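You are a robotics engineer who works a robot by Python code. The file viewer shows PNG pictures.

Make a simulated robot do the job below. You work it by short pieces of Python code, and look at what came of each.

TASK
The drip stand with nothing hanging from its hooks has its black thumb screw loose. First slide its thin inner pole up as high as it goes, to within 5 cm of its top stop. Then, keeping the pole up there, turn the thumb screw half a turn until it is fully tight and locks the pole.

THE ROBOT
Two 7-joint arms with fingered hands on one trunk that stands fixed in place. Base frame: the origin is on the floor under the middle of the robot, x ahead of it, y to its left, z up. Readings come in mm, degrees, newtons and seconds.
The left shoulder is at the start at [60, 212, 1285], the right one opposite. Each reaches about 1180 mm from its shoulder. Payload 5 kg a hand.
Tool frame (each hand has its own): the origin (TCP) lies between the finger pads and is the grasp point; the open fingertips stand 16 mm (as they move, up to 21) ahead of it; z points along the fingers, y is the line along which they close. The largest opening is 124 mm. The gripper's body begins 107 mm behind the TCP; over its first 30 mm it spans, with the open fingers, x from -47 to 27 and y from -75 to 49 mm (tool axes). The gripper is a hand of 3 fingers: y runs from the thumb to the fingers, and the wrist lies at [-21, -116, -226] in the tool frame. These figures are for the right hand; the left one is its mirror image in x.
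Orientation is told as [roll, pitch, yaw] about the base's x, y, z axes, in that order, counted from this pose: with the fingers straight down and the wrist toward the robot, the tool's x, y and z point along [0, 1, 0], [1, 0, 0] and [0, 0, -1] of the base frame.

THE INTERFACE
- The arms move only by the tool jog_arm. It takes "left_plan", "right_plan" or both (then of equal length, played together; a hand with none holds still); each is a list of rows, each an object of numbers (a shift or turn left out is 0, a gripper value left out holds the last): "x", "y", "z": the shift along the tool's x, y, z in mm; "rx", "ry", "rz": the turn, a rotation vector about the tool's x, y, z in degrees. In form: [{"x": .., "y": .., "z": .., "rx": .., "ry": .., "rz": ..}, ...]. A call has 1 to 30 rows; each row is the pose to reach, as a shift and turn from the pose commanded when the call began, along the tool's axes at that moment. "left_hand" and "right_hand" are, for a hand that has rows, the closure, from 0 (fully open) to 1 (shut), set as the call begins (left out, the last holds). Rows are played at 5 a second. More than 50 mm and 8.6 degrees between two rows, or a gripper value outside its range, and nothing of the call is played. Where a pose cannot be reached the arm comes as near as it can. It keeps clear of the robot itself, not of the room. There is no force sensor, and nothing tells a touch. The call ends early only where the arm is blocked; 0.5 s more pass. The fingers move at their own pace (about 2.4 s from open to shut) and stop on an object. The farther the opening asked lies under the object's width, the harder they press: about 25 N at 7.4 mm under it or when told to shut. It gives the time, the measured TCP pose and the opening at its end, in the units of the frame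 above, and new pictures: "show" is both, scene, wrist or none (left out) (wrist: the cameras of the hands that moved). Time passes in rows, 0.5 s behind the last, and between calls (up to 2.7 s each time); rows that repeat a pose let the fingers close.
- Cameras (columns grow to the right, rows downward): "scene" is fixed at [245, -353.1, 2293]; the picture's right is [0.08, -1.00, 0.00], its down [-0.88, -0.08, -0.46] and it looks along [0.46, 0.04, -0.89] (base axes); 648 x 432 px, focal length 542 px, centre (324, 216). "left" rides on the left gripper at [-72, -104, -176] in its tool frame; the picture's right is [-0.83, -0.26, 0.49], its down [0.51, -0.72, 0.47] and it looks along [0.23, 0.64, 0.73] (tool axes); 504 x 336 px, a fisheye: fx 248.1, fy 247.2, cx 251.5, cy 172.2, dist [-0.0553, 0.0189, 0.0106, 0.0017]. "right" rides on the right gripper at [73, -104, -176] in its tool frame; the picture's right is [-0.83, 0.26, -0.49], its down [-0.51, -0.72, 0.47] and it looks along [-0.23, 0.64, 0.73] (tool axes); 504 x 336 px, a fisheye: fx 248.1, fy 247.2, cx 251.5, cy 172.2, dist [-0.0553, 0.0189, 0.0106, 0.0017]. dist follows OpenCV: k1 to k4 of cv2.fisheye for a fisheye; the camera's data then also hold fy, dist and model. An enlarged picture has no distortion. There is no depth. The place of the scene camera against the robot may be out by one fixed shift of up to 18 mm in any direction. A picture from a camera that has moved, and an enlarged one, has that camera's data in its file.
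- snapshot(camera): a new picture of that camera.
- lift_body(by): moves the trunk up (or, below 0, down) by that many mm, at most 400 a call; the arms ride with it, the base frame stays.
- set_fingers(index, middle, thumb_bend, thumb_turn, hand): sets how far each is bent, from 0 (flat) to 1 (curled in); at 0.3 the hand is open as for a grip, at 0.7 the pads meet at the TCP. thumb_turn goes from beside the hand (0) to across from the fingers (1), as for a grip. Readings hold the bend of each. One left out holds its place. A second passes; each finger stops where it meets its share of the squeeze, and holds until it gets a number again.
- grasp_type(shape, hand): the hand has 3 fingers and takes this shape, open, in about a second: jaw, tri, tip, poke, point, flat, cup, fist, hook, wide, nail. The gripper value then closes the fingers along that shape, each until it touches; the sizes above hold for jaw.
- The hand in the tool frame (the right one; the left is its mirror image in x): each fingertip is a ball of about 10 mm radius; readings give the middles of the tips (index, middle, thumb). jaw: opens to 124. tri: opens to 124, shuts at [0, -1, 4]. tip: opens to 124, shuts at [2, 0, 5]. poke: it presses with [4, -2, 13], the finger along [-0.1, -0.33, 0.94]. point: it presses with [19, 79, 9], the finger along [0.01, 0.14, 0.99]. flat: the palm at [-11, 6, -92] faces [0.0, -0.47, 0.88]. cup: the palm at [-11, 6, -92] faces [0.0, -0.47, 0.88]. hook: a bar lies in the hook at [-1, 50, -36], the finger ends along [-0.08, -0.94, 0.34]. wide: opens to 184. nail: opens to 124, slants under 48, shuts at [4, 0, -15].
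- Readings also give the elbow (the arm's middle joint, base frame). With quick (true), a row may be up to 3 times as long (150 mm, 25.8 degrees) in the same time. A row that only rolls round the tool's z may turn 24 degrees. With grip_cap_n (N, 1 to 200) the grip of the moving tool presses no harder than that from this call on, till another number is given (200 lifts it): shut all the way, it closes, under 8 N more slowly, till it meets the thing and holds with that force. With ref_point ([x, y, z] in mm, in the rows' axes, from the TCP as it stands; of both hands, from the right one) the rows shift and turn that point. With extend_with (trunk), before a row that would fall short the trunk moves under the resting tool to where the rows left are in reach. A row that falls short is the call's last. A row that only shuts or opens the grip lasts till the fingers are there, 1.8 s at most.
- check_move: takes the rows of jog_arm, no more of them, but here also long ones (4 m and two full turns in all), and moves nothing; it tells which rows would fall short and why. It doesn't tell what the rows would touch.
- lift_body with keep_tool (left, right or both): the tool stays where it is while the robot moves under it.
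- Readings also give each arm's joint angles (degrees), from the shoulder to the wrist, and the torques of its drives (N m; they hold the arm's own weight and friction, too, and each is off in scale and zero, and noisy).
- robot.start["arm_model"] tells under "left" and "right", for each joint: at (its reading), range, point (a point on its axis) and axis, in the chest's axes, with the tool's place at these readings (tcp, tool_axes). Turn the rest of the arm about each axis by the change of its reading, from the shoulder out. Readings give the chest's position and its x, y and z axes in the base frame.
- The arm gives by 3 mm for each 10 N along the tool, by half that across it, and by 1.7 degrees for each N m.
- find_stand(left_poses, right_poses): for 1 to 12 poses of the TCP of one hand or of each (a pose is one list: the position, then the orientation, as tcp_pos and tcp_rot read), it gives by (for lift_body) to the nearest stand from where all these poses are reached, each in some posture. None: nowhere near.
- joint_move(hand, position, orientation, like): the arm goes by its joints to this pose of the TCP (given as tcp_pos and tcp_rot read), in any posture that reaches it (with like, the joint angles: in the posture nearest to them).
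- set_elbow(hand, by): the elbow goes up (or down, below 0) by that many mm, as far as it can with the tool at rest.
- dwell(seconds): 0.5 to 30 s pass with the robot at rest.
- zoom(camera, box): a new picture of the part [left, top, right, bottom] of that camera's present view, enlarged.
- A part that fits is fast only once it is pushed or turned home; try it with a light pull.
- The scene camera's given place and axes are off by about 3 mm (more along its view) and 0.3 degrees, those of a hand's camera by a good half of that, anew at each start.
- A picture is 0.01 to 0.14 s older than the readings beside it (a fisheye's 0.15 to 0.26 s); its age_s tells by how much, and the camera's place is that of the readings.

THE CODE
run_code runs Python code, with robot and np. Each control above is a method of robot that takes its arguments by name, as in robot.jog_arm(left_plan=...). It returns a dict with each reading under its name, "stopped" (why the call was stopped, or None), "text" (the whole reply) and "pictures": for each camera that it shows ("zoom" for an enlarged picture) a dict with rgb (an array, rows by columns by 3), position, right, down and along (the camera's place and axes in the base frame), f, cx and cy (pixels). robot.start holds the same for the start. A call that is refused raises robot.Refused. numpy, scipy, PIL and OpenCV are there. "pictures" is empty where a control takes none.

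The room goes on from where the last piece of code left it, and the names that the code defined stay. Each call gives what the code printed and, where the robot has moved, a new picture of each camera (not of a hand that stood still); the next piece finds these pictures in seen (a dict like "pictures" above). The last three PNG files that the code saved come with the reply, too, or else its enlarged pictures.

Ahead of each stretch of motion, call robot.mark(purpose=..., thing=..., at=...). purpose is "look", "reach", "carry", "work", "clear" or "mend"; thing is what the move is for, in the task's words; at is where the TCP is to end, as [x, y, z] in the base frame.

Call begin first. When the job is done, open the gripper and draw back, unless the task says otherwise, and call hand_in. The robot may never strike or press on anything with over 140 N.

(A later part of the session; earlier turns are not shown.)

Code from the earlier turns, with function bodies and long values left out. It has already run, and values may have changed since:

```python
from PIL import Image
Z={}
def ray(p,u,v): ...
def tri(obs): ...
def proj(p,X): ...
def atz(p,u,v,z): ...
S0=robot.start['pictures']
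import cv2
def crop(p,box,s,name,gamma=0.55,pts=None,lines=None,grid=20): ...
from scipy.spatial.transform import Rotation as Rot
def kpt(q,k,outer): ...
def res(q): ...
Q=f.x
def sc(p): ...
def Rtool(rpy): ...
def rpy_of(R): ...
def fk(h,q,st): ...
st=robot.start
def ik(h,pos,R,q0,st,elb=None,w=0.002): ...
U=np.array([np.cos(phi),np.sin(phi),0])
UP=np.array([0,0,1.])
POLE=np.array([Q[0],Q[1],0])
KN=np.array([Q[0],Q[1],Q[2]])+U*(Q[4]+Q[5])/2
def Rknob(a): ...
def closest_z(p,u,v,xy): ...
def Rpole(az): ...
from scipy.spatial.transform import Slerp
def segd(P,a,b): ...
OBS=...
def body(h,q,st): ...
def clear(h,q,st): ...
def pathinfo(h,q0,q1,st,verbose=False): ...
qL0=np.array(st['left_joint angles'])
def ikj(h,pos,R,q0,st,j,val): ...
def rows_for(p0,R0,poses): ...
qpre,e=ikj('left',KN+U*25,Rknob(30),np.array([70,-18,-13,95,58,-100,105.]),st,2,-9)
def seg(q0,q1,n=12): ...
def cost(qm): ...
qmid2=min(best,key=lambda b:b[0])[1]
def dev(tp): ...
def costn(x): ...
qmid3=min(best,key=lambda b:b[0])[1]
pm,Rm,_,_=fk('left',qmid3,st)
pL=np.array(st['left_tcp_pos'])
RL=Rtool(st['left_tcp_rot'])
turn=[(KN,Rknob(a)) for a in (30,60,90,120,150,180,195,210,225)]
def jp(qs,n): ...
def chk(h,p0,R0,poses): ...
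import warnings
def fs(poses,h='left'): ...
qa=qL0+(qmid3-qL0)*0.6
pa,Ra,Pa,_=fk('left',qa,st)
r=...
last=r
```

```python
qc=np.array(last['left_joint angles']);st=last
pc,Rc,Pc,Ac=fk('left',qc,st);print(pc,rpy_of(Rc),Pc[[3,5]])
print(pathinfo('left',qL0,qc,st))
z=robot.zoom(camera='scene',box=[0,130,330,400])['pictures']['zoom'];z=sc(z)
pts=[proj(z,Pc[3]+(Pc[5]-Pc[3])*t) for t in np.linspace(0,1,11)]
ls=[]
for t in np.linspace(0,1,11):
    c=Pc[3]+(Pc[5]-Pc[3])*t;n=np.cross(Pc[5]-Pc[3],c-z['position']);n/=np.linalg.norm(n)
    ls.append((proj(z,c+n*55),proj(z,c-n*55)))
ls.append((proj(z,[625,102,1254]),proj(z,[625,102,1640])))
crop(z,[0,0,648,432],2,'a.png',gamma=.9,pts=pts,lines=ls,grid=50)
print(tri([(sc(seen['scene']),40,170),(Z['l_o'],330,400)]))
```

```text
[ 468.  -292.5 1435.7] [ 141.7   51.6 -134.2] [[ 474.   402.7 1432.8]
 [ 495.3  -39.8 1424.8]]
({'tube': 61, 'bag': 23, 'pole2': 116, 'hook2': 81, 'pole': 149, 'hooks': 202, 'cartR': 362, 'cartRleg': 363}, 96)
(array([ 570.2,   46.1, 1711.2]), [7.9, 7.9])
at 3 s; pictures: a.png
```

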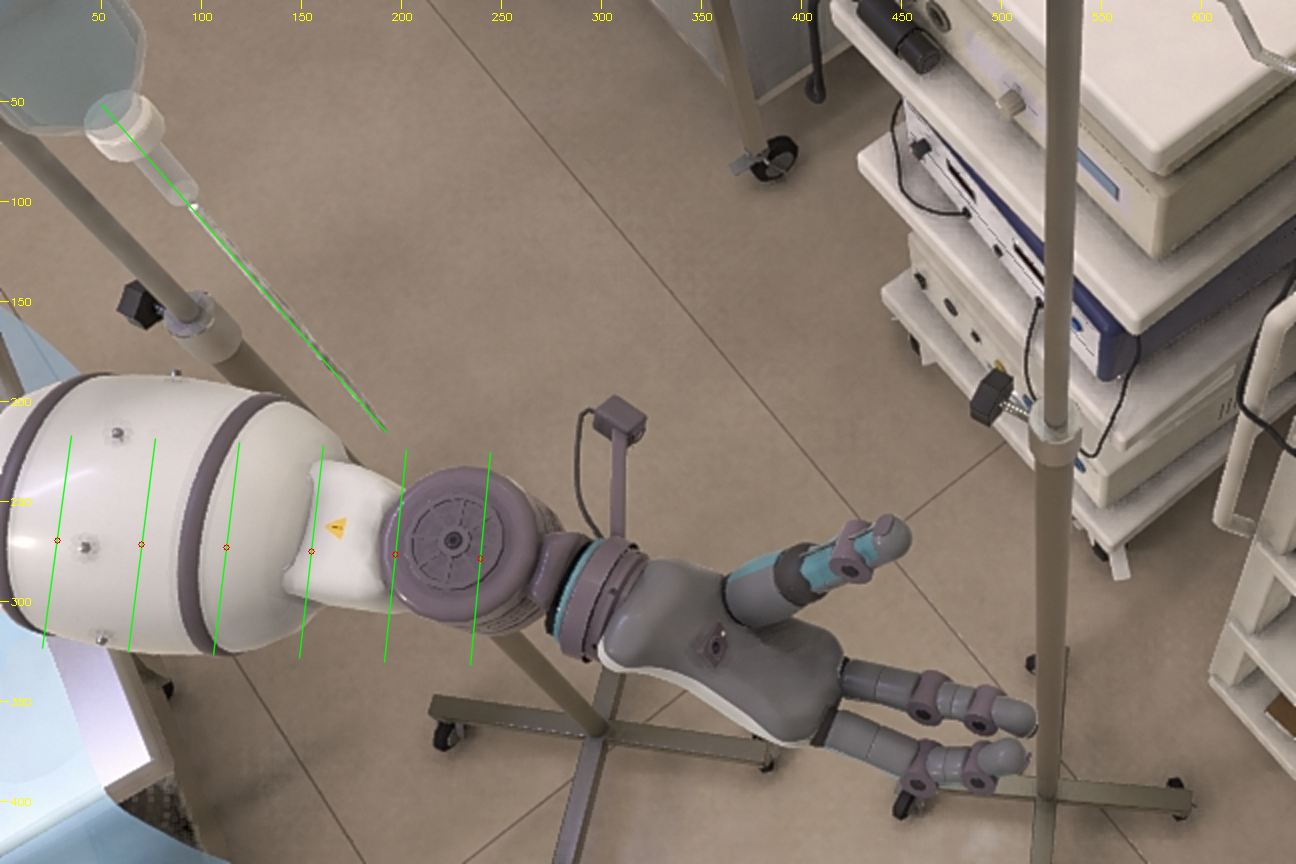

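```python
OBS['tube']=([627,100,1256],[625,102,1640],10)
def body(h,q,st):
    p,R,P,A=fk(h,q,st);s=1 if h=='right' else -1
    pts=[];rad=[]
    for t in np.linspace(0,1,10): pts.append(P[1]+(P[3]-P[1])*t);rad.append(70)
    d=(P[4]-P[5]);d/=np.linalg.norm(d)
    for l,r in [(440,55),(400,58),(350,60),(300,62),(260,69),(230,73),(200,73),(175,71),(150,62),(90,42),(45,42),(0,48)]: pts.append(P[5]+d*l);rad.append(r)
    for v,r in [([-21,-83,-181],35),([-15,-40,-135],40),([-10,0,-105],38),([-5,45,-70],32),([-4,68,-30],26),([-4,71,3],24),([0,-65,-50],20),([0,-72,2],12),([73,-104,-176],22)]:
        pts.append(p+R@np.array([v[0]*s,v[1],v[2]]));rad.append(r)
    return np.array(pts),np.array(rad)
for j3 in(0,-10,-20,-30):
    q=np.array([70,-18,-13,95,58,-100,105.]);o=[]
    for a,off in [(30,25),(30,0),(60,0),(90,0),(120,0),(150,0),(180,0),(210,0),(235,0)]:
        q,e=ikj('left',KN+U*off,Rknob(a),q,st,2,j3);c=clear('left',q,st);o.append((a,off,round(c['tube']),round(c['pole2'])))
    print(j3,o)
# swivel at the present pose
q=qc.copy()
for j3 in range(-92,-5,8):
    q,e=ikj('left',pc,Rc,q,st,2,j3);c=clear('left',q,st);print(q.round(0),round(e,1),fk('left',q,st)[2][3].round(0),round(c['tube']))
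# min-norm tracking of the turn
q=ikj('left',KN,Rknob(30),qpre,st,2,-12)[0]
for a in range(35,236,5):
    q,e=ik('left',KN,Rknob(a),q,st,w=.02)
    if a%30==0: print(a,q.round(0),round(e,1),round(clear('left',q,st)['tube']))
```

```text
0 [(30, 25, 42, 145), (30, 0, 57, 161), (60, 0, 77, 165), (90, 0, 84, 172), (120, 0, 118, 173), (150, 0, 155, 172), (180, 0, 157, 172), (210, 0, 136, 171), (235, 0, 107, 166)]
-10 [(30, 25, 28, 128), (30, 0, 51, 154), (60, 0, 75, 161), (90, 0, 84, 167), (120, 0, 118, 167), (150, 0, 155, 163), (180, 0, 153, 159), (210, 0, 129, 158), (235, 0, 101, 158)]
-20 [(30, 25, 0, 88), (30, 0, 22, 113), (60, 0, 49, 122), (90, 0, 80, 130), (120, 0, 118, 133), (150, 0, 144, 131), (180, 0, 142, 131), (210, 0, 118, 135), (235, 0, 88, 135)]
-30 [(30, 25, -28, 48), (30, 0, -8, 71), (60, 0, 22, 79), (90, 0, 68, 90), (120, 0, 108, 96), (150, 0, 129, 97), (180, 0, 128, 101), (210, 0, 105, 109), (235, 0, 75, 111)]
[132.  28. -92. 120.   8.  13. -58.] 0.0 [ 474.  403. 1432.] 49
[125.  27. -84. 120. -26.  14. -27.] 0.0 [ 490.  401. 1381.] 43
[117.  26. -76. 120. -50.  19.  -6.] 0.0 [ 501.  393. 1328.] 38
[109.  24. -68. 120. -64.  25.   6.] 0.0 [ 509.  376. 1274.] 33
[102.  21. -60. 120. -74.  33.  12.] 0.0 [ 513.  351. 1218.] 30
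[ 95.  16. -52. 120. -81.  42.  15.] 0.0 [ 510.  315. 1160.] 27
[ 87.   9. -44. 120. -87.  52.  17.] 0.0 [ 499.  265. 1104.] 29
[ 80.   1. -36. 120. -93.  64.  17.] 0.0 [ 477.  198. 1052.] 45
[ 73. -10. -28. 120. -99.  78.  15.] 0.0 [ 440.  112. 1012.] 80
[  67.  -23.  -20.  120. -107.   93.   12.] 0.0 [387.  14. 999.] 124
[  67.  -23.  -20.  120. -107.   93.   12.] 0.3 [387.  14. 999.] 124
60 [ 65. -17. -14.  97.  54. -89.  81.] 0.0 65
90 [ 59. -18. -13.  97.  61. -72.  50.] 0.0 84
120 [ 57. -20. -10.  91.  79. -64.  10.] 0.0 118
150 [ 60. -23.  -7.  80.  99. -70. -31.] 0.0 155
180 [ 67. -23.  -5.  66. 114. -84. -65.] 0.0 157
210 [  78.  -23.   -4.   51.  119. -102.  -95.] 0.0 136
at 3 s; pictures: none, as the robot has not moved
```

```python
WL=np.array([21.4,-116,-225.5])
def track(h,poses,q,st,show=4,w=.02):
    mn={}
    for i,(p,R) in enumerate(poses):
        q,e=ik(h,p,R,q,st,w=w);c=clear(h,q,st)
        for k in c: mn[k]=min(mn.get(k,1e9),round(c[k]))
        if show and (i%show==show-1 or i==len(poses)-1): print('  ',i,q.round(0),round(e,1),p.round(0),'elb',fk(h,q,st)[2][3].round(0),min(c,key=c.get),round(min(c.values())))
    return q,mn
def wpath(p0,R0,p1,R1,n):
    sl=Slerp([0,1],Rot.from_matrix([R0,R1]));w0=p0+R0@WL;w1=p1+R1@WL;o=[]
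    for t in np.linspace(0,1,n+1)[1:]:
        R=sl(t).as_matrix();o.append((w0+(w1-w0)*t-R@WL,R))
    return o
q1=np.array([128,30,-90,124,25,-32,100.])
P1=[]
for t in np.linspace(0,1,25)[1:]:
    q=qc+(q1-qc)*t
    q[4]=qc[4]+(q1[4]-qc[4])*max(0,(t-.5)*2)
    q[5]=qc[5]+(q1[5]-qc[5])*min(1,t*1.5)
    P1.append(fk('left',q,st)[:2])
qq,mn=track('left',P1,qc,st);print(mn)
p1,R1=P1[-1]
for j3 in range(int(qq[2]),-5,6):
    qq,e=ikj('left',p1,R1,qq,st,2,j3);c=clear('left',qq,st);print(qq.round(0),round(e,1),fk('left',qq,st)[2][3].round(0),round(c['tube']))
    if j3>-28: break
P3=wpath(p1,R1,KN+U*25,Rknob(30),20)
q3,mn=track('left',P3,qq,st,2);print(mn)
pL=np.array(last['left_tcp_pos']);RL=Rtool(last['left_tcp_rot'])
chk('left',pL,RL,P1)
```

```text
3 [132.  28. -92. 121.  22.   2. -45.] 0.0 [ 523. -290. 1422.] elb [ 474.  406. 1430.] tube 51
   7 [126.  28. -86. 121.  32. -11. -32.] 0.0 [ 568. -276. 1404.] elb [ 485.  408. 1386.] tube 49
   11 [114.  27. -74. 122.  35. -27. -15.] 0.0 [ 600. -258. 1388.] elb [ 501.  398. 1305.] tube 44
   15 [103.  24. -63. 123.  34. -43.   8.] 0.0 [ 620. -240. 1363.] elb [ 506.  374. 1225.] pole 22
   19 [ 95.  20. -55. 123.  39. -50.  27.] 0.0 [ 592. -248. 1344.] elb [ 503.  347. 1165.] pole 26
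   23 [ 88.  15. -48. 124.  43. -58.  49.] 0.0 [ 565. -255. 1340.] elb [ 494.  310. 1109.] pole 28
{'tube': 41, 'bag': 149, 'pole2': 66, 'hook2': 317, 'pole': 22, 'hooks': 284, 'cartR': 257, 'cartRleg': 242}
[ 87.  14. -47. 124.  43. -59.  48.] 0.0 [ 492.  304. 1103.] 44
[ 81.   9. -41. 124.  42. -65.  41.] 0.0 [ 479.  260. 1060.] 49
[ 76.   2. -35. 124.  41. -71.  33.] 0.0 [ 459.  205. 1021.] 63
[ 70.  -7. -29. 124.  38. -78.  25.] 0.0 [429. 137. 991.] 87
[ 65. -17. -23. 124.  34. -85.  15.] 0.0 [389.  57. 975.] 117
   1 [ 65. -19. -21. 121.  33. -89.  22.] 0.0 [ 584. -254. 1322.] elb [383.  44. 975.] pole 12
   3 [ 64. -21. -18. 118.  33. -93.  28.] 0.0 [ 600. -253. 1305.] elb [378.  31. 977.] pole 9
   5 [ 64. -23. -15. 115.  32. -97.  35.] 0.0 [ 614. -252. 1290.] elb [374.  17. 982.] pole 16
   7 [  65.  -23.  -14.  112.   33. -101.   44.] 0.0 [ 625. -253. 1278.] elb [378.  17. 986.] pole 24
   9 [  66.  -23.  -12.  108.   34. -103.   53.] 0.0 [ 636. -253. 1268.] elb [383.  18. 990.] pole 31
   11 [  67.  -23.  -11.  105.   37. -106.   62.] 0.0 [ 646. -255. 1260.] elb [388.  19. 996.] pole 36
   13 [  68.  -23.   -9.  101.   39. -108.   72.] 0.0 [ 656. -256. 1256.] elb [ 394.   20. 1003.] pole 39
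   15 [  69.  -23.   -8.   98.   42. -110.   81.] 0.0 [ 667. -259. 1254.] elb [ 401.   21. 1010.] pole 40
   17 [  71.  -23.   -6.   94.   46. -111.   91.] 0.0 [ 678. -261. 1255.] elb [ 408.   22. 1018.] pole 40
   19 [  72.  -23.   -5.   90.   50. -112.  101.] 0.0 [ 691. -264. 1258.] elb [ 415.   22. 1028.] pole 39
{'tube': 42, 'bag': 222, 'pole2': 145, 'hook2': 382, 'pole': 9, 'hooks': 317, 'cartR': 264, 'cartRleg': 187}
every row is in reach
left fingertips at the last pose, as now bent (base frame): [[596.0, -296.0, 1389.0], [618.0, -285.0, 1381.0], [527.0, -220.0, 1289.0]]
at 3 s; pictures: scene
```

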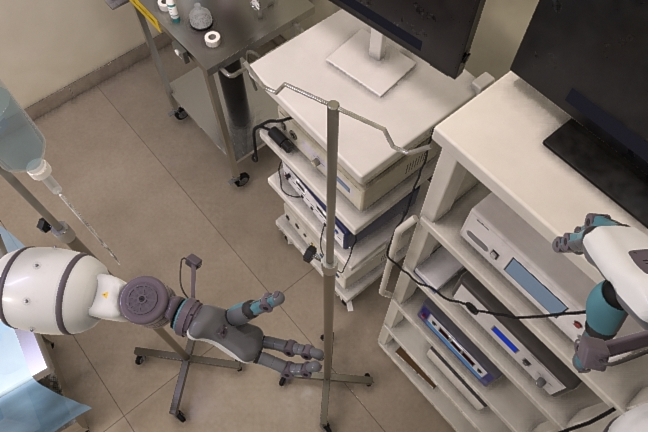

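```python
P1b=[]
for i,(p,R) in enumerate(P1):
    t=(i+1)/24;s=min(1,t*1.6);s=s*s*(3-2*s)
    P1b.append((p+np.array([-30,22,0])*s+np.array([-12,6,0])*np.sin(np.pi*t),R))
qq,mn=track('left',P1b,qc,st);print(mn)
p1,R1=P1b[-1]
P3=wpath(p1,R1,KN+U*25,Rknob(30),16)
P3=[(p+np.array([0,12,0])*np.sin(np.pi*(i+1)/16),R) for i,(p,R) in enumerate(P3)]
q3,mn=track('left',P3,qq,st,2);print(mn)
chk('left',pL,RL,P1b[1::2]+P3[1::2]+turn)
def stepinfo(p0,R0,poses):
    ps=[(p0,R0)]+list(poses)
    return max(np.linalg.norm(a[0]-b[0]) for a,b in zip(ps,ps[1:])),max(np.degrees(Rot.from_matrix(a[1].T@b[1]).magnitude()) for a,b in zip(ps,ps[1:]))
print(stepinfo(pL,RL,P1b),stepinfo(p1,R1,P3))
# right hand way to the pole
pR=np.array(last['right_tcp_pos']);RR=Rtool(last['right_tcp_rot']);RP=Rpole(55);ZG=1400
GP=np.array([659.9,-330.1,ZG])-RP[:,2]*3
def rpath(n):
    sl=Slerp([0,1],Rot.from_matrix([RR,RP]));o=[]
    for t in np.linspace(0,1,n+1)[1:]:
        s=t*t*(3-2*t);c1=pR+np.array([10,30,-140]);c2=GP-RP[:,2]*190
        p=(1-s)**3*pR+3*(1-s)**2*s*c1+3*(1-s)*s*s*c2+s**3*GP
        a=min(1,t/.82);a=a*a*(3-2*a)*.6+a*.4
        o.append((p,sl(a).as_matrix()))
    return o
PR=rpath(24)
qr,mn=track('right',PR,np.array(last['right_joint angles']),st,3);print(mn,stepinfo(pR,RR,PR))
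chk('right',pR,RR,PR)
```

```text
3 [132.  29. -92. 123.  22.   1. -44.] 0.0 [ 512. -283. 1422.] elb [ 470.  413. 1429.] tube 61
   7 [125.  31. -84. 126.  32. -14. -31.] 0.0 [ 541. -259. 1404.] elb [ 478.  424. 1381.] tube 73
   11 [113.  30. -72. 129.  34. -30. -13.] 0.0 [ 561. -233. 1388.] elb [ 490.  421. 1302.] tube 78
   15 [103.  27. -62. 130.  33. -46.  11.] 0.0 [ 580. -213. 1363.] elb [ 496.  399. 1227.] pole 71
   19 [ 95.  23. -54. 130.  39. -53.  31.] 0.0 [ 556. -223. 1344.] elb [ 496.  370. 1167.] pole 70
   23 [ 88.  18. -48. 129.  43. -60.  52.] 0.0 [ 535. -233. 1340.] elb [ 489.  332. 1111.] pole 66
{'tube': 52, 'bag': 150, 'pole2': 82, 'hook2': 317, 'pole': 66, 'hooks': 286, 'cartR': 303, 'cartRleg': 286}
   1 [ 86.  17. -46. 125.  47. -63.  59.] 0.0 [ 562. -230. 1318.] elb [ 484.  328. 1096.] pole 44
   3 [ 84.  16. -44. 121.  52. -67.  66.] 0.0 [ 584. -227. 1298.] elb [ 480.  321. 1083.] tube 32
   5 [ 83.  15. -42. 117.  57. -70.  73.] 0.0 [ 604. -228. 1281.] elb [ 477.  311. 1074.] tube 13
   7 [ 82.  13. -41. 112.  62. -74.  81.] 0.0 [ 621. -230. 1268.] elb [ 477.  298. 1067.] tube -7
   9 [ 81.  11. -40. 107.  67. -77.  89.] 0.0 [ 637. -236. 1259.] elb [ 477.  282. 1063.] tube -27
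   11 [ 81.   9. -38. 102.  72. -80.  97.] 0.0 [ 654. -243. 1254.] elb [ 479.  264. 1061.] tube -44
   13 [ 81.   6. -37.  96.  77. -82. 105.] 0.0 [ 671. -253. 1254.] elb [ 481.  244. 1062.] tube -51
   15 [ 82.   4. -35.  90.  81. -84. 114.] 0.0 [ 691. -264. 1258.] elb [ 484.  222. 1065.] tube -40
{'tube': -51, 'bag': 217, 'pole2': 29, 'hook2': 382, 'pole': 37, 'hooks': 323, 'cartR': 296, 'cartRleg': 187}
left hand would fall short: row 26, 27, 28, 29 (row 26: joint 3, 7 at its end (1 is at the shoulder); short by 2.0 mm and 62.0 degrees; another posture of the arm reaches the last pose; with extend_with the robot looks for a place from which the rows are in reach)
left fingertips at the last pose, as now bent (base frame): [[627.0, -265.0, 1301.0], [642.0, -273.0, 1320.0], [725.0, -309.0, 1206.0]]
(np.float64(12.72637946121935), np.float64(8.476938631623387)) (np.float64(17.94475696286836), np.float64(7.474986608605138))
   2 [  26.  117.   43.   67.  114. -101.    6.] 0.0 [ 467. -632. 1664.] elb [  71. -625. 1529.] cartR 158
   5 [ 31. 107.  43.  78. 114. -96.  21.] 0.0 [ 474. -616. 1616.] elb [  62. -662. 1450.] cartR 127
   8 [ 35.  91.  44.  92. 109. -90.  40.] 0.0 [ 493. -583. 1553.] elb [  76. -689. 1326.] cartR 97
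   11 [ 34.  75.  47. 107. 101. -81.  58.] 0.0 [ 525. -532. 1488.] elb [ 102. -680. 1195.] cartR 86
   14 [ 32.  64.  43. 120.  90. -67.  76.] 0.0 [ 566. -468. 1438.] elb [ 114. -650. 1101.] cartR 103
   17 [ 33.  57.  32. 128.  74. -56.  93.] 0.0 [ 610. -403. 1410.] elb [ 133. -624. 1053.] pole 72
   20 [ 40.  54.  20. 130.  61. -53. 104.] 0.0 [ 644. -352. 1401.] elb [ 171. -607. 1039.] pole 37
   23 [ 44.  54.  15. 130.  57. -53. 106.] 0.0 [ 658. -333. 1400.] elb [ 190. -602. 1041.] pole 33
{'tube': 369, 'bag': 414, 'pole2': 477, 'hook2': 528, 'pole': 33, 'hooks': 161, 'cartR': 86, 'cartRleg': 109} (np.float64(30.819572190390673), np.float64(6.275092027859036))
every row is in reach
right fingertips at the last pose, as now bent (base frame): [[718.0, -370.0, 1410.0], [720.0, -369.0, 1385.0], [600.0, -289.0, 1401.0]]
at 3 s; pictures: scene
```

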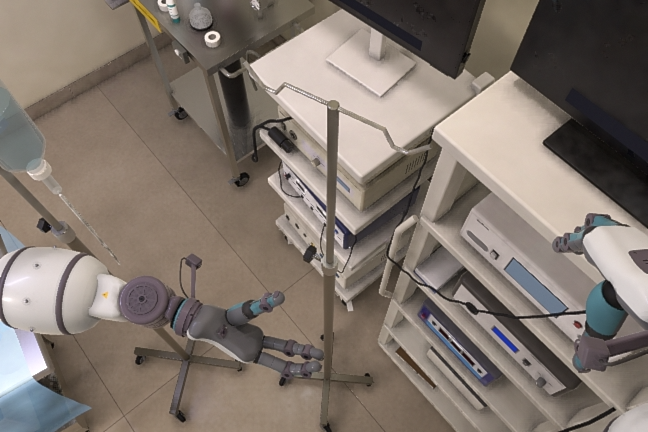

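```python
def rpath2(n,goal):
    sl=Slerp([0,1],Rot.from_matrix([RR,RP]));o=[]
    for t in np.linspace(0,1,n+1)[1:]:
        s=t*t*(3-2*t);c1=pR+np.array([0,10,-120]);c2=goal-RP[:,2]*90
        p=(1-s)**3*pR+3*(1-s)**2*s*c1+3*(1-s)*s*s*c2+s**3*goal
        a=s*.6+t*.4
        o.append((p,sl(a).as_matrix()))
    return o
PR=rpath2(24,GP-RP[:,2]*110)
ql=qc.copy();qr=np.array(last['right_joint angles']);mh=1e9;mc=1e9
for a,b in zip(P1b,PR):
    ql,_=ik('left',*a,ql,st,w=.02);qr,_=ik('right',*b,qr,st,w=.02)
    A,ra=body('left',ql,st);B,rb=body('right',qr,st)
    mh=min(mh,(np.linalg.norm(A[:,None]-B[None],axis=2)-ra[:,None]-rb[None]).min());mc=min(mc,min(clear('right',qr,st).values()))
print('hand-hand',mh,'room',mc,stepinfo(pR,RR,PR))
assert mh>35 and mc>50
robot.mark(purpose='reach',thing='thin inner pole',at=[float(v) for v in GP])
r=robot.jog_arm(left_plan=rows_for(pL,RL,P1b),right_plan=rows_for(pR,RR,PR),left_hand=0.0,right_hand=0.25)
print(r['text']);last=r
```

```text
hand-hand 83.5690026148718 room 86.42456464790817 (np.float64(28.151907720018112), np.float64(5.14464700620633))
clock: 8.7
left_tcp_pos: [535.5, -230.5, 1339.6]
left_tcp_rot: [-24.8, -43.6, -42.6]
left_opening: 123.9
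left_shape: jaw
left_bend: [0.3, 0.3, 0.3, 0.97]
left_fingertips: [[-9.4, 70.7, 3.9], [16.4, 72.0, 5.0], [0.1, -72.2, 2.3]]
left_joint angles: [85.8, 16.0, -45.3, 129.3, 43.3, -62.2, 49.8]
left_joint torques: [36.11, 0.35, 12.69, 4.6, -1.27, 1.71, 0.31]
left_elbow: [488.1, 319.6, 1094.7]
right_tcp_pos: [594.6, -422.7, 1401.1]
right_tcp_rot: [90.0, -0.1, -34.8]
right_opening: 93.5
right_shape: jaw
right_bend: [0.4, 0.4, 0.4, 0.99]
right_fingertips: [[7.9, 56.2, 5.1], [-14.8, 55.8, 5.6], [-0.1, -57.5, 4.5]]
right_joint angles: [32.6, 50.5, 36.7, 128.9, 73.4, -58.5, 91.7]
right_joint torques: [17.99, 25.0, 9.93, -1.76, 0.18, 2.09, 0.23]
right_elbow: [138.6, -597.5, 1008.3]
left joints allow a turn about the tool's z of: [220.0, -110.0]
right joints allow a turn about the tool's z of: [140.0, -240.0]
trunk travel left (down, up): [-475.0, 88.0]
chest position: [40.7, 0.4, 1293.7]
chest axes: [[0.9213, 0.0, -0.3888], [0.0, 1.0, 0.0], [0.3888, 0.0, 0.9213]]
at 9 s; pictures: scene, right, left
```

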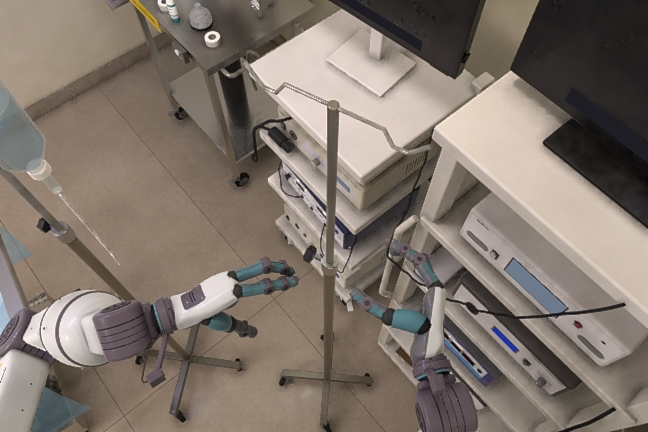

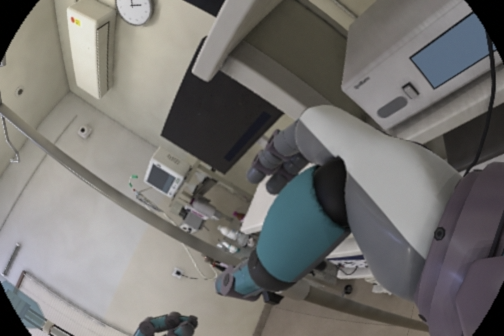

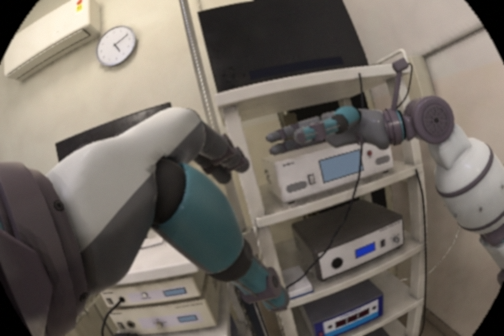

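```python
st=last;qc=np.array(last['left_joint angles']);pL=np.array(last['left_tcp_pos']);RL=Rtool(last['left_tcp_rot'])
print('cable bead',tri([(sc(seen['scene']),470,307),(seen['left'],352,201),(S0['left'],474,135)]))
print('cable bead2',tri([(sc(seen['scene']),470,307),(S0['right'],200,245)]))
print('cable top',tri([(sc(seen['scene']),623,305),(seen['left'],360,75)]))
pc,Rc=fk('left',qc,st)[:2];qq=qc.copy()
P3=wpath(pL,RL,KN+U*25,Rknob(30),14)
P3=[(p+np.array([0,10,0])*np.sin(np.pi*(i+1)/14),R) for i,(p,R) in enumerate(P3)]
for j3 in range(-42,-15,3):
    qq,e=ikj('left',pc,Rc,qq,st,2,j3);q3,mn=track('left',P3,qq,st,0)
    print(qq.round(0),round(e,1),fk('left',qq,st)[2][3].round(0),'->',q3.round(0),mn['tube'],mn['pole'])
for n,c,b in [('r_p','right',[20,100,320,336]),('l_p','left',[190,20,340,336])]:
    Z[n]=robot.zoom(camera=c,box=b)['pictures']['zoom']
    p=Z[n];crop(p,[0,0,504,504],2,n+'.png',gamma=.8,lines=[(proj(p,POLE+UP*z),proj(p,POLE+UP*(z+20))) for z in range(1200,1600,40)],pts=[proj(p,KN)],grid=50)
```

```text
cable bead (array([ 606.3, -596.7, 1204.9]), [30.8, 35.8, 57.7])
cable bead2 (array([ 1231.7, -1072.1,  -550.8]), [8.5, 8.5])
cable top (array([ 525.1, -774.3, 1523.5]), [1.7, 1.7])
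[ 83.  13. -42. 129.  43. -65.  46.] 0.0 [ 480.  295. 1071.] -> [ 78.  -3. -27.  90.  73. -92. 112.] -28 38
[ 80.   9. -39. 129.  43. -69.  42.] 0.0 [ 473.  269. 1050.] -> [ 76.  -7. -22.  90.  69. -97. 110.] -14 38
[ 77.   6. -36. 129.  42. -72.  38.] 0.0 [ 463.  240. 1029.] -> [  75.  -12.  -17.   90.   63. -102.  108.] 1 38
[ 74.   2. -33. 129.  41. -76.  34.] 0.0 [ 451.  207. 1010.] -> [  73.  -17.  -11.   90.   57. -107.  105.] 17 38
[ 71.  -3. -30. 129.  40. -79.  30.] 0.0 [437. 171. 993.] -> [  72.  -23.   -5.   90.   50. -112.  101.] 32 38
[ 69.  -8. -27. 129.  38. -83.  25.] 0.0 [419. 130. 979.] -> [  72.  -23.   -5.   90.   50. -112.  101.] 42 38
[ 66. -13. -24. 129.  36. -87.  20.] 0.0 [398.  87. 970.] -> [  72.  -23.   -5.   90.   50. -112.  101.] 42 38
[ 63. -20. -21. 129.  34. -91.  14.] 0.0 [374.  40. 967.] -> [  72.  -23.   -5.   90.   50. -112.  101.] 42 38
[ 62. -23. -19. 129.  32. -93.  11.] 0.1 [360.  14. 969.] -> [  72.  -23.   -5.   90.   50. -112.  101.] 42 38
at 9 s; pictures: r_p.png, l_p.png
```

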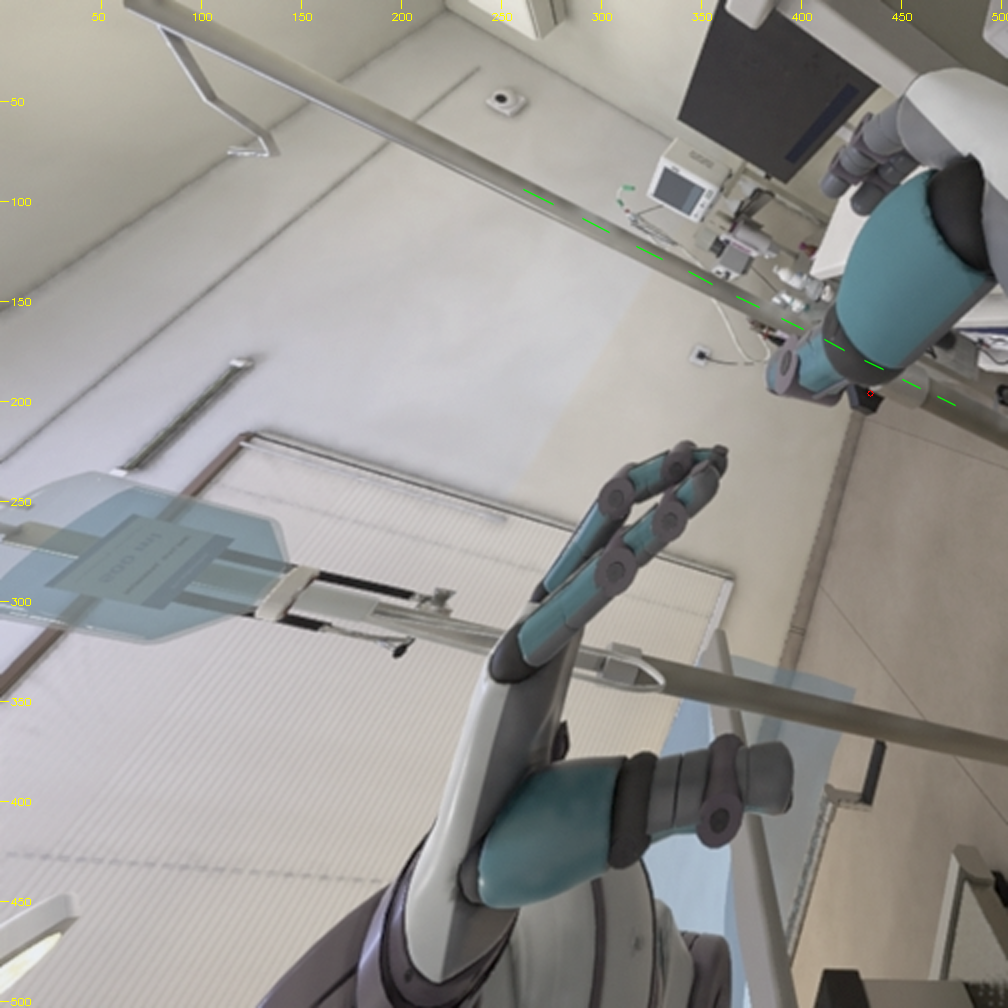

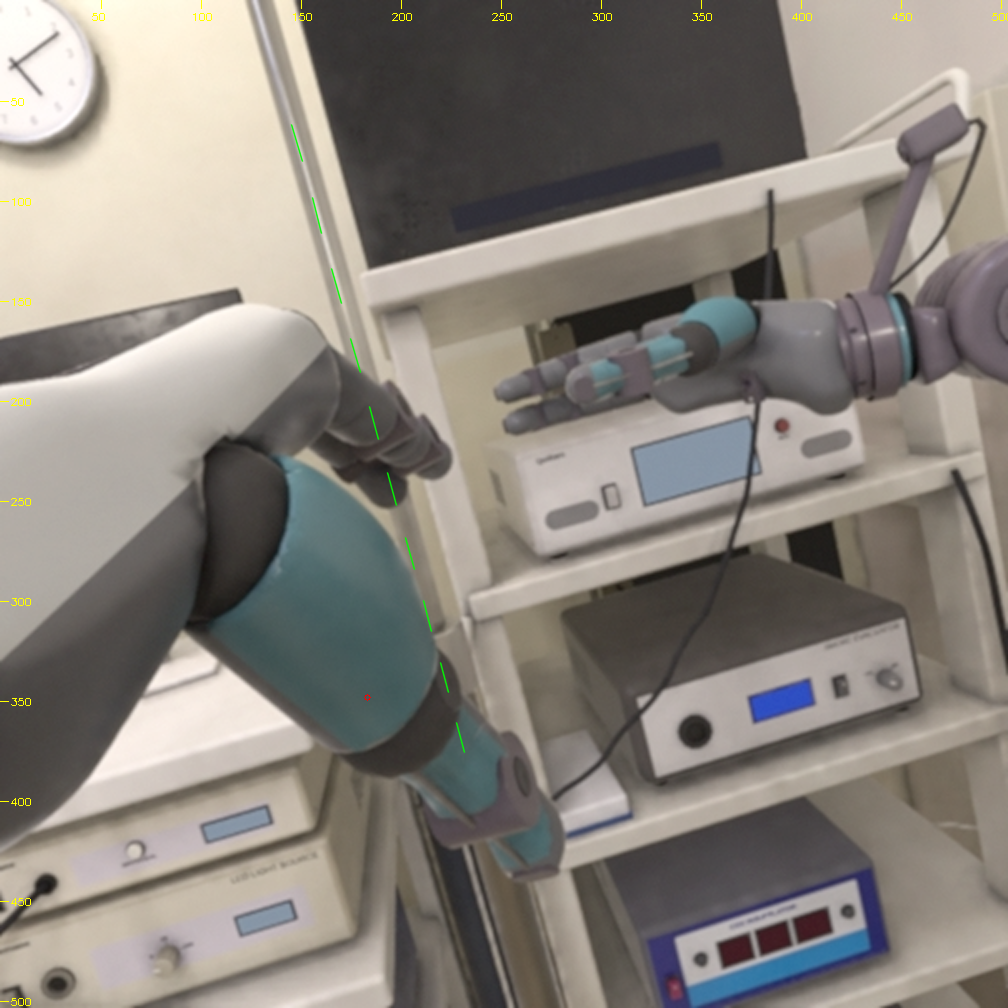

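```python
robot.mark(purpose='reach',thing='black thumb screw',at=[float(v) for v in KN+U*25])
r=robot.set_elbow(hand='left',by=-112)
print(r['text']);last=r;st=last
qc=np.array(last['left_joint angles']);pL=np.array(last['left_tcp_pos']);RL=Rtool(last['left_tcp_rot'])
P3=wpath(pL,RL,KN+U*25,Rknob(30),14)
P3=[(p+np.array([0,10,0])*np.sin(np.pi*(i+1)/14),R) for i,(p,R) in enumerate(P3)]
q3,mn=track('left',P3,qc,st,2);print(mn,stepinfo(pL,RL,P3))
chk('left',pL,RL,P3+[(KN,Rknob(a)) for a in range(30,226,15)])
```

```text
clock: 10.3
left_tcp_pos: [535.9, -230.7, 1339.4]
left_tcp_rot: [-24.8, -43.6, -42.6]
left_opening: 123.9
left_shape: jaw
left_bend: [0.3, 0.3, 0.3, 0.97]
left_fingertips: [[-9.4, 70.7, 3.9], [16.4, 72.0, 5.0], [0.1, -72.2, 2.3]]
left_joint angles: [71.0, -3.5, -29.6, 129.3, 39.8, -79.7, 29.1]
left_joint torques: [33.35, -5.93, 5.09, 7.38, -0.77, 1.91, 0.29]
left_elbow: [435.3, 166.6, 989.6]
right_tcp_pos: [594.7, -422.3, 1401.1]
right_tcp_rot: [89.9, -0.1, -34.8]
right_opening: 93.5
right_shape: jaw
right_bend: [0.4, 0.4, 0.4, 0.99]
right_fingertips: [[7.9, 56.2, 5.1], [-14.8, 55.8, 5.6], [-0.1, -57.5, 4.5]]
right_joint angles: [32.6, 50.5, 36.8, 128.9, 73.4, -58.5, 91.7]
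right_joint torques: [18.26, 25.24, 8.69, -1.4, -0.02, 2.19, 0.39]
right_elbow: [137.8, -593.8, 1006.4]
trunk travel left (down, up): [-475.0, 88.0]
chest position: [41.6, -0.4, 1293.6]
chest axes: [[0.9213, -0.0002, -0.3888], [0.0, 1.0, -0.0004], [0.3888, 0.0004, 0.9213]]
   1 [ 69.  -5. -26. 125.  41. -85.  38.] 0.0 [ 566. -228. 1314.] elb [426. 150. 981.] pole 43
   3 [ 68.  -8. -23. 120.  43. -91.  48.] 0.0 [ 590. -227. 1292.] elb [419. 133. 977.] pole 37
   5 [ 68. -10. -20. 115.  44. -96.  58.] 0.0 [ 612. -229. 1274.] elb [415. 113. 978.] pole 41
   7 [  68.  -13.  -17.  109.   45. -101.   68.] 0.0 [ 630. -234. 1262.] elb [412.  91. 983.] tube 39
   9 [  69.  -17.  -13.  103.   47. -106.   79.] 0.0 [ 649. -242. 1255.] elb [411.  67. 993.] tube 35
   11 [  70.  -20.   -9.   97.   48. -110.   90.] 0.0 [ 669. -252. 1254.] elb [ 412.   42. 1007.] tube 37
   13 [  72.  -23.   -5.   90.   50. -112.  101.] 0.0 [ 691. -264. 1258.] elb [ 416.   21. 1027.] pole 39
{'tube': 35, 'bag': 217, 'pole2': 136, 'hook2': 382, 'pole': 37, 'hooks': 322, 'cartR': 297, 'cartRleg': 187} (np.float64(20.21957296489803), np.float64(8.539877124824747))
every row is in reach
left fingertips at the last pose, as now bent (base frame): [[627.0, -267.0, 1302.0], [642.0, -276.0, 1321.0], [725.0, -311.0, 1207.0]]
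at 10 s; pictures: scene
```

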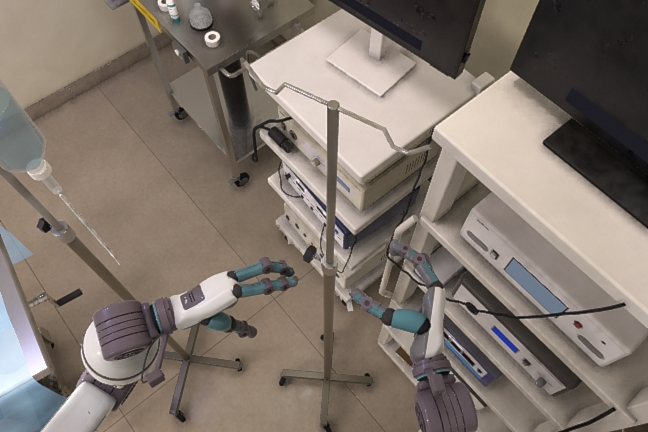

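```python
pR=np.array(last['right_tcp_pos']);RR=Rtool(last['right_tcp_rot'])
n=16
P3=wpath(pL,RL,KN+U*25,Rknob(30),n)
P3=[(p+np.array([0,10,0])*np.sin(np.pi*(i+1)/n),R) for i,(p,R) in enumerate(P3)]
sl=Slerp([0,1],Rot.from_matrix([RR,RP]))
PR=[(pR+(GP-pR)*(t*t*(3-2*t)),sl(t).as_matrix()) for t in np.linspace(0,1,n+1)[1:]]
ql=qc.copy();qr=np.array(last['right_joint angles']);mh=1e9
for a,b in zip(P3,PR):
    ql,_=ik('left',*a,ql,st,w=.02);qr,_=ik('right',*b,qr,st,w=.02)
    A,ra=body('left',ql,st);B,rb=body('right',qr,st)
    mh=min(mh,(np.linalg.norm(A[:,None]-B[None],axis=2)-ra[:,None]-rb[None]).min())
print('hand-hand',mh)
assert mh>30
robot.mark(purpose='reach',thing='thin inner pole',at=[float(v) for v in GP])
r=robot.jog_arm(left_plan=rows_for(pL,RL,P3),right_plan=rows_for(pR,RR,PR),left_hand=0.15,right_hand=0.55)
print(r['text']);last=r;st=last
```

```text
hand-hand 81.54867166832125
clock: 14.0
left_tcp_pos: [689.8, -265.8, 1259.4]
left_tcp_rot: [-90.8, 60.2, -26.0]
left_opening: 103.5
left_shape: jaw
left_bend: [0.36, 0.36, 0.37, 0.98]
left_fingertips: [[-8.2, 62.6, 4.5], [14.5, 61.8, 4.8], [-0.1, -62.9, 3.2]]
left_joint angles: [86.8, 9.2, -43.2, 89.8, 88.5, -76.5, 115.0]
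left_joint torques: [44.22, -0.42, 11.59, 10.64, 0.28, 1.7, 0.07]
left_elbow: [499.9, 263.7, 1098.0]
right_tcp_pos: [658.7, -333.1, 1400.0]
right_tcp_rot: [90.0, -0.1, -34.8]
right_opening: 55.2
right_shape: jaw
right_bend: [0.52, 0.52, 0.52, 1.0]
right_fingertips: [[8.1, 37.0, 5.5], [-15.0, 36.7, 5.2], [0.3, -38.4, 4.2]]
right_joint angles: [45.0, 52.1, 15.4, 130.1, 57.0, -55.1, 105.1]
right_joint torques: [22.83, 21.24, 11.12, -2.36, -0.27, 1.99, 0.26]
right_elbow: [198.7, -596.1, 1031.5]
left joints allow a turn about the tool's z of: [250.0, -90.0]
right joints allow a turn about the tool's z of: [110.0, -360.0]
trunk travel left (down, up): [-475.0, 88.0]
chest position: [42.0, -0.1, 1291.8]
chest axes: [[0.9203, 0.0, -0.3913], [0.0, 1.0, 0.0], [0.3913, 0.0, 0.9203]]
at 14 s; pictures: scene, right, left
```

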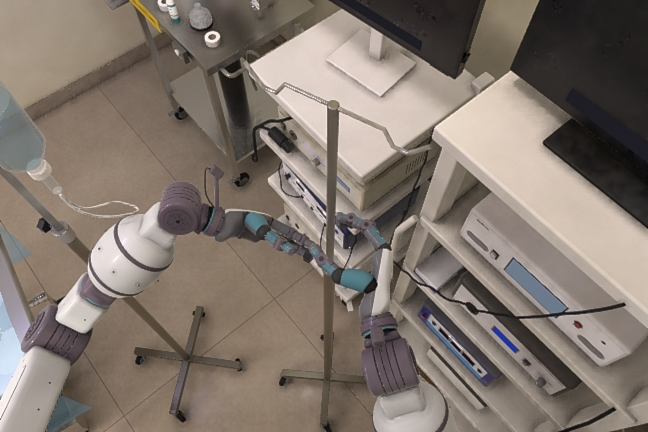

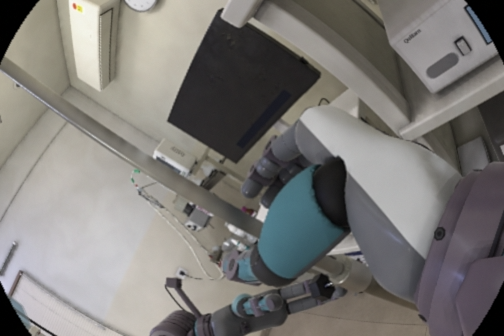

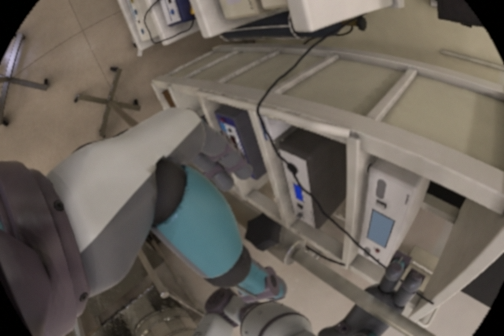

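```python
print(clear('left',np.array(last['left_joint angles']),st))
a=robot.zoom(camera='scene',box=[0,130,210,290])['pictures']['zoom']
Image.fromarray(a['rgb']).save('a.png')
s0=S0['scene']['rgb'].astype(float);s1=robot.snapshot(camera='scene')['pictures']['scene']['rgb'].astype(float)
d=np.clip(np.abs(s0-s1)*3,0,255).astype(np.uint8)
Image.fromarray(cv2.resize(d,None,fx=1.6,fy=1.6)).save('b.png')
qc=np.array(last['left_joint angles']);pc,Rc=fk('left',qc,st)[:2];qq=qc.copy()
for j3 in range(-42,-3,4):
    qq,e=ikj('left',pc,Rc,qq,st,2,j3)
    print(qq.round(0),round(e,1),fk('left',qq,st)[2][3].round(0),round(clear('left',qq,st)['tube']))
```

```text
{'tube': -56.935819632737086, 'bag': 261.7920492447259, 'pole2': 4.317368185310585, 'hook2': 427.2750160032636, 'pole': 37.10399243619125, 'hooks': 352.81934224791075, 'cartR': 305.52983977741343, 'cartRleg': 186.61194032334117}
[ 86.   8. -42.  90.  87. -78. 115.] 0.0 [ 498.  258. 1092.] -55
[ 84.   6. -38.  90.  84. -81. 115.] 0.0 [ 492.  238. 1076.] -47
[ 82.   3. -34.  90.  81. -85. 114.] 0.0 [ 485.  216. 1061.] -37
[ 80.  -0. -30.  90.  77. -89. 113.] 0.0 [ 478.  192. 1048.] -27
[ 78.  -3. -26.  90.  73. -93. 112.] 0.0 [ 470.  167. 1037.] -16
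[ 77.  -7. -22.  90.  69. -97. 111.] 0.0 [ 461.  140. 1029.] -4
[  75.  -11.  -18.   90.   65. -101.  109.] 0.0 [ 451.  113. 1024.] 7
[  74.  -14.  -14.   90.   61. -104.  107.] 0.0 [ 441.   84. 1021.] 18
[  73.  -18.  -10.   90.   56. -108.  105.] 0.0 [ 431.   56. 1021.] 29
[  73.  -22.   -6.   90.   51. -111.  102.] 0.0 [ 420.   28. 1025.] 40
at 14 s; pictures: a.png, b.png
```

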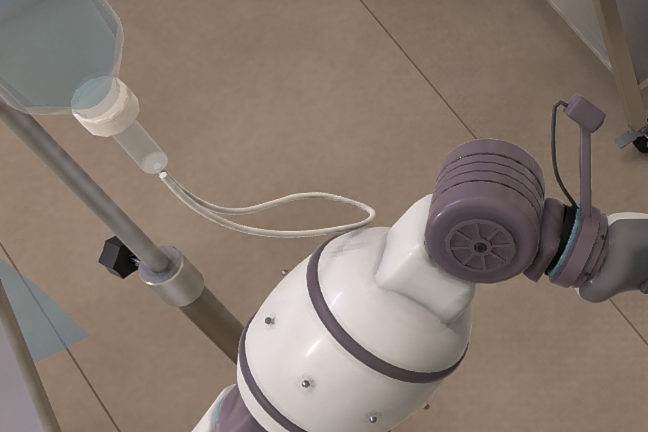

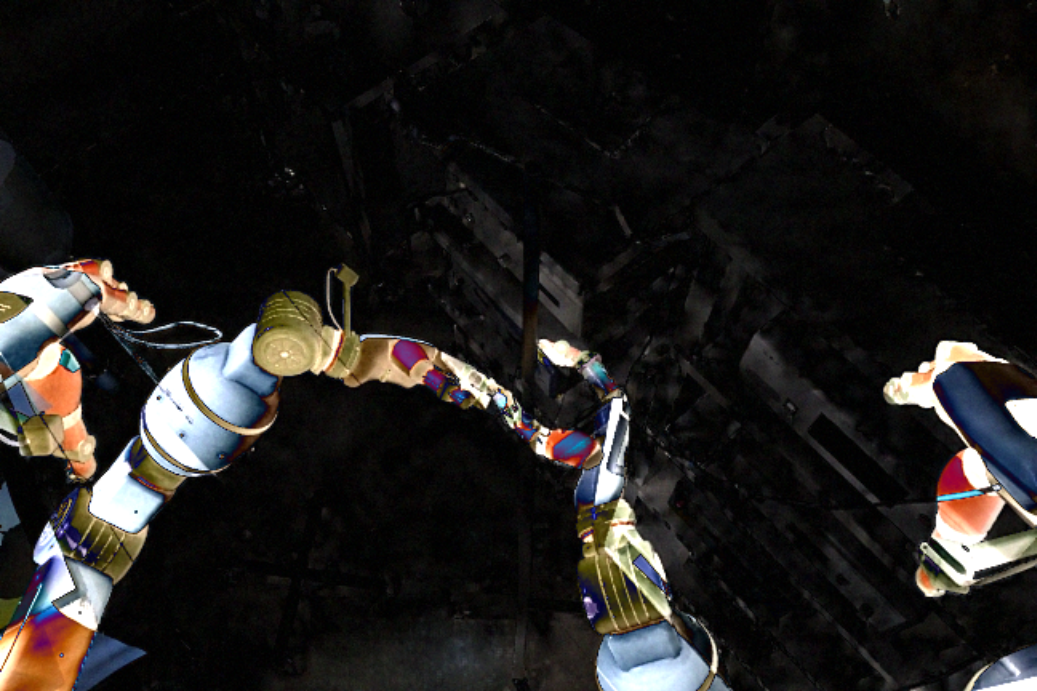

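```python
robot.mark(purpose='mend',thing='tube of the other drip stand',at=last['left_tcp_pos'])
r=robot.set_elbow(hand='left',by=-78)
print(r['text']);last=r;st=last
print(clear('left',np.array(last['left_joint angles']),st))
```

```text
clock: 15.6
left_tcp_pos: [689.6, -266.2, 1259.2]
left_tcp_rot: [-90.7, 60.0, -25.8]
left_opening: 103.5
left_shape: jaw
left_bend: [0.36, 0.36, 0.37, 0.98]
left_fingertips: [[-8.2, 62.6, 4.5], [14.5, 61.8, 4.8], [-0.1, -62.9, 3.2]]
left_joint angles: [74.6, -11.9, -16.6, 89.8, 63.5, -101.8, 108.6]
left_joint torques: [41.77, -6.41, 2.36, 13.9, 0.48, 1.46, -0.05]
left_elbow: [445.4, 99.8, 1021.3]
right_tcp_pos: [658.7, -331.9, 1399.4]
right_tcp_rot: [90.0, -0.1, -34.8]
right_opening: 55.2
right_shape: jaw
right_bend: [0.52, 0.52, 0.52, 1.0]
right_fingertips: [[8.1, 37.0, 5.5], [-15.0, 36.7, 5.2], [0.3, -38.4, 4.2]]
right_joint angles: [44.7, 52.0, 15.5, 130.1, 57.0, -55.0, 105.0]
right_joint torques: [23.96, 20.67, 10.58, -2.12, -0.24, 1.96, 0.52]
right_elbow: [200.1, -593.1, 1030.7]
trunk travel left (down, up): [-475.0, 88.0]
chest position: [41.2, -1.3, 1292.1]
chest axes: [[0.9211, 0.0002, -0.3893], [-0.0001, 1.0, 0.0005], [0.3893, -0.0004, 0.9211]]
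{'tube': 11.68751619640878, 'bag': 262.10142930791034, 'pole2': 103.69379803567199, 'hook2': 427.4891734918783, 'pole': 36.42425893823989, 'hooks': 352.4829913329998, 'cartR': 304.9733391096364, 'cartRleg': 185.63944365580446}
at 16 s; pictures: scene
```

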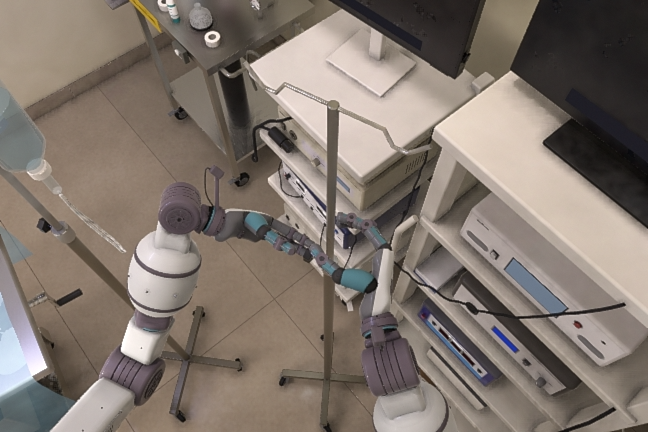

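```python
def zoom(c,b): return robot.zoom(camera=c,box=b)['pictures']['zoom']
LB=[235,200,325,290]
Z['l_c0']=p=zoom('left',LB)
hexl=[(proj(p,kpt(Q,k,1)),proj(p,kpt(Q,k+1,1))) for k in range(6)]
pl=[(proj(p,POLE+UP*z),proj(p,POLE+UP*(z+10))) for z in range(1200,1500,20)]
crop(p,[0,0,504,504],2,'a.png',gamma=.7,lines=hexl+pl,grid=50)
p=zoom('right',[180,140,330,290])
crop(p,[0,0,504,504],2,'b.png',gamma=.7,lines=[(proj(p,POLE+UP*z),proj(p,POLE+UP*(z+10))) for z in range(1200,1500,20)],pts=[proj(p,last['right_tcp_pos'])],grid=50)
p=sc(zoom('scene',[285,195,405,305]))
crop(p,[0,0,648,432],2,'c.png',gamma=.7,lines=[(proj(p,POLE+UP*z),proj(p,POLE+UP*(z+10))) for z in range(1200,1500,20)],pts=[proj(p,last['right_tcp_pos'])],grid=50)
RR=Rtool(last['right_tcp_rot']);print(RR.T@(np.array([659.9,-330.1,1400])-last['right_tcp_pos']))
```

```text
[ 0.6 -0.   2.2]
at 18 s; pictures: a.png, b.png, c.png
```

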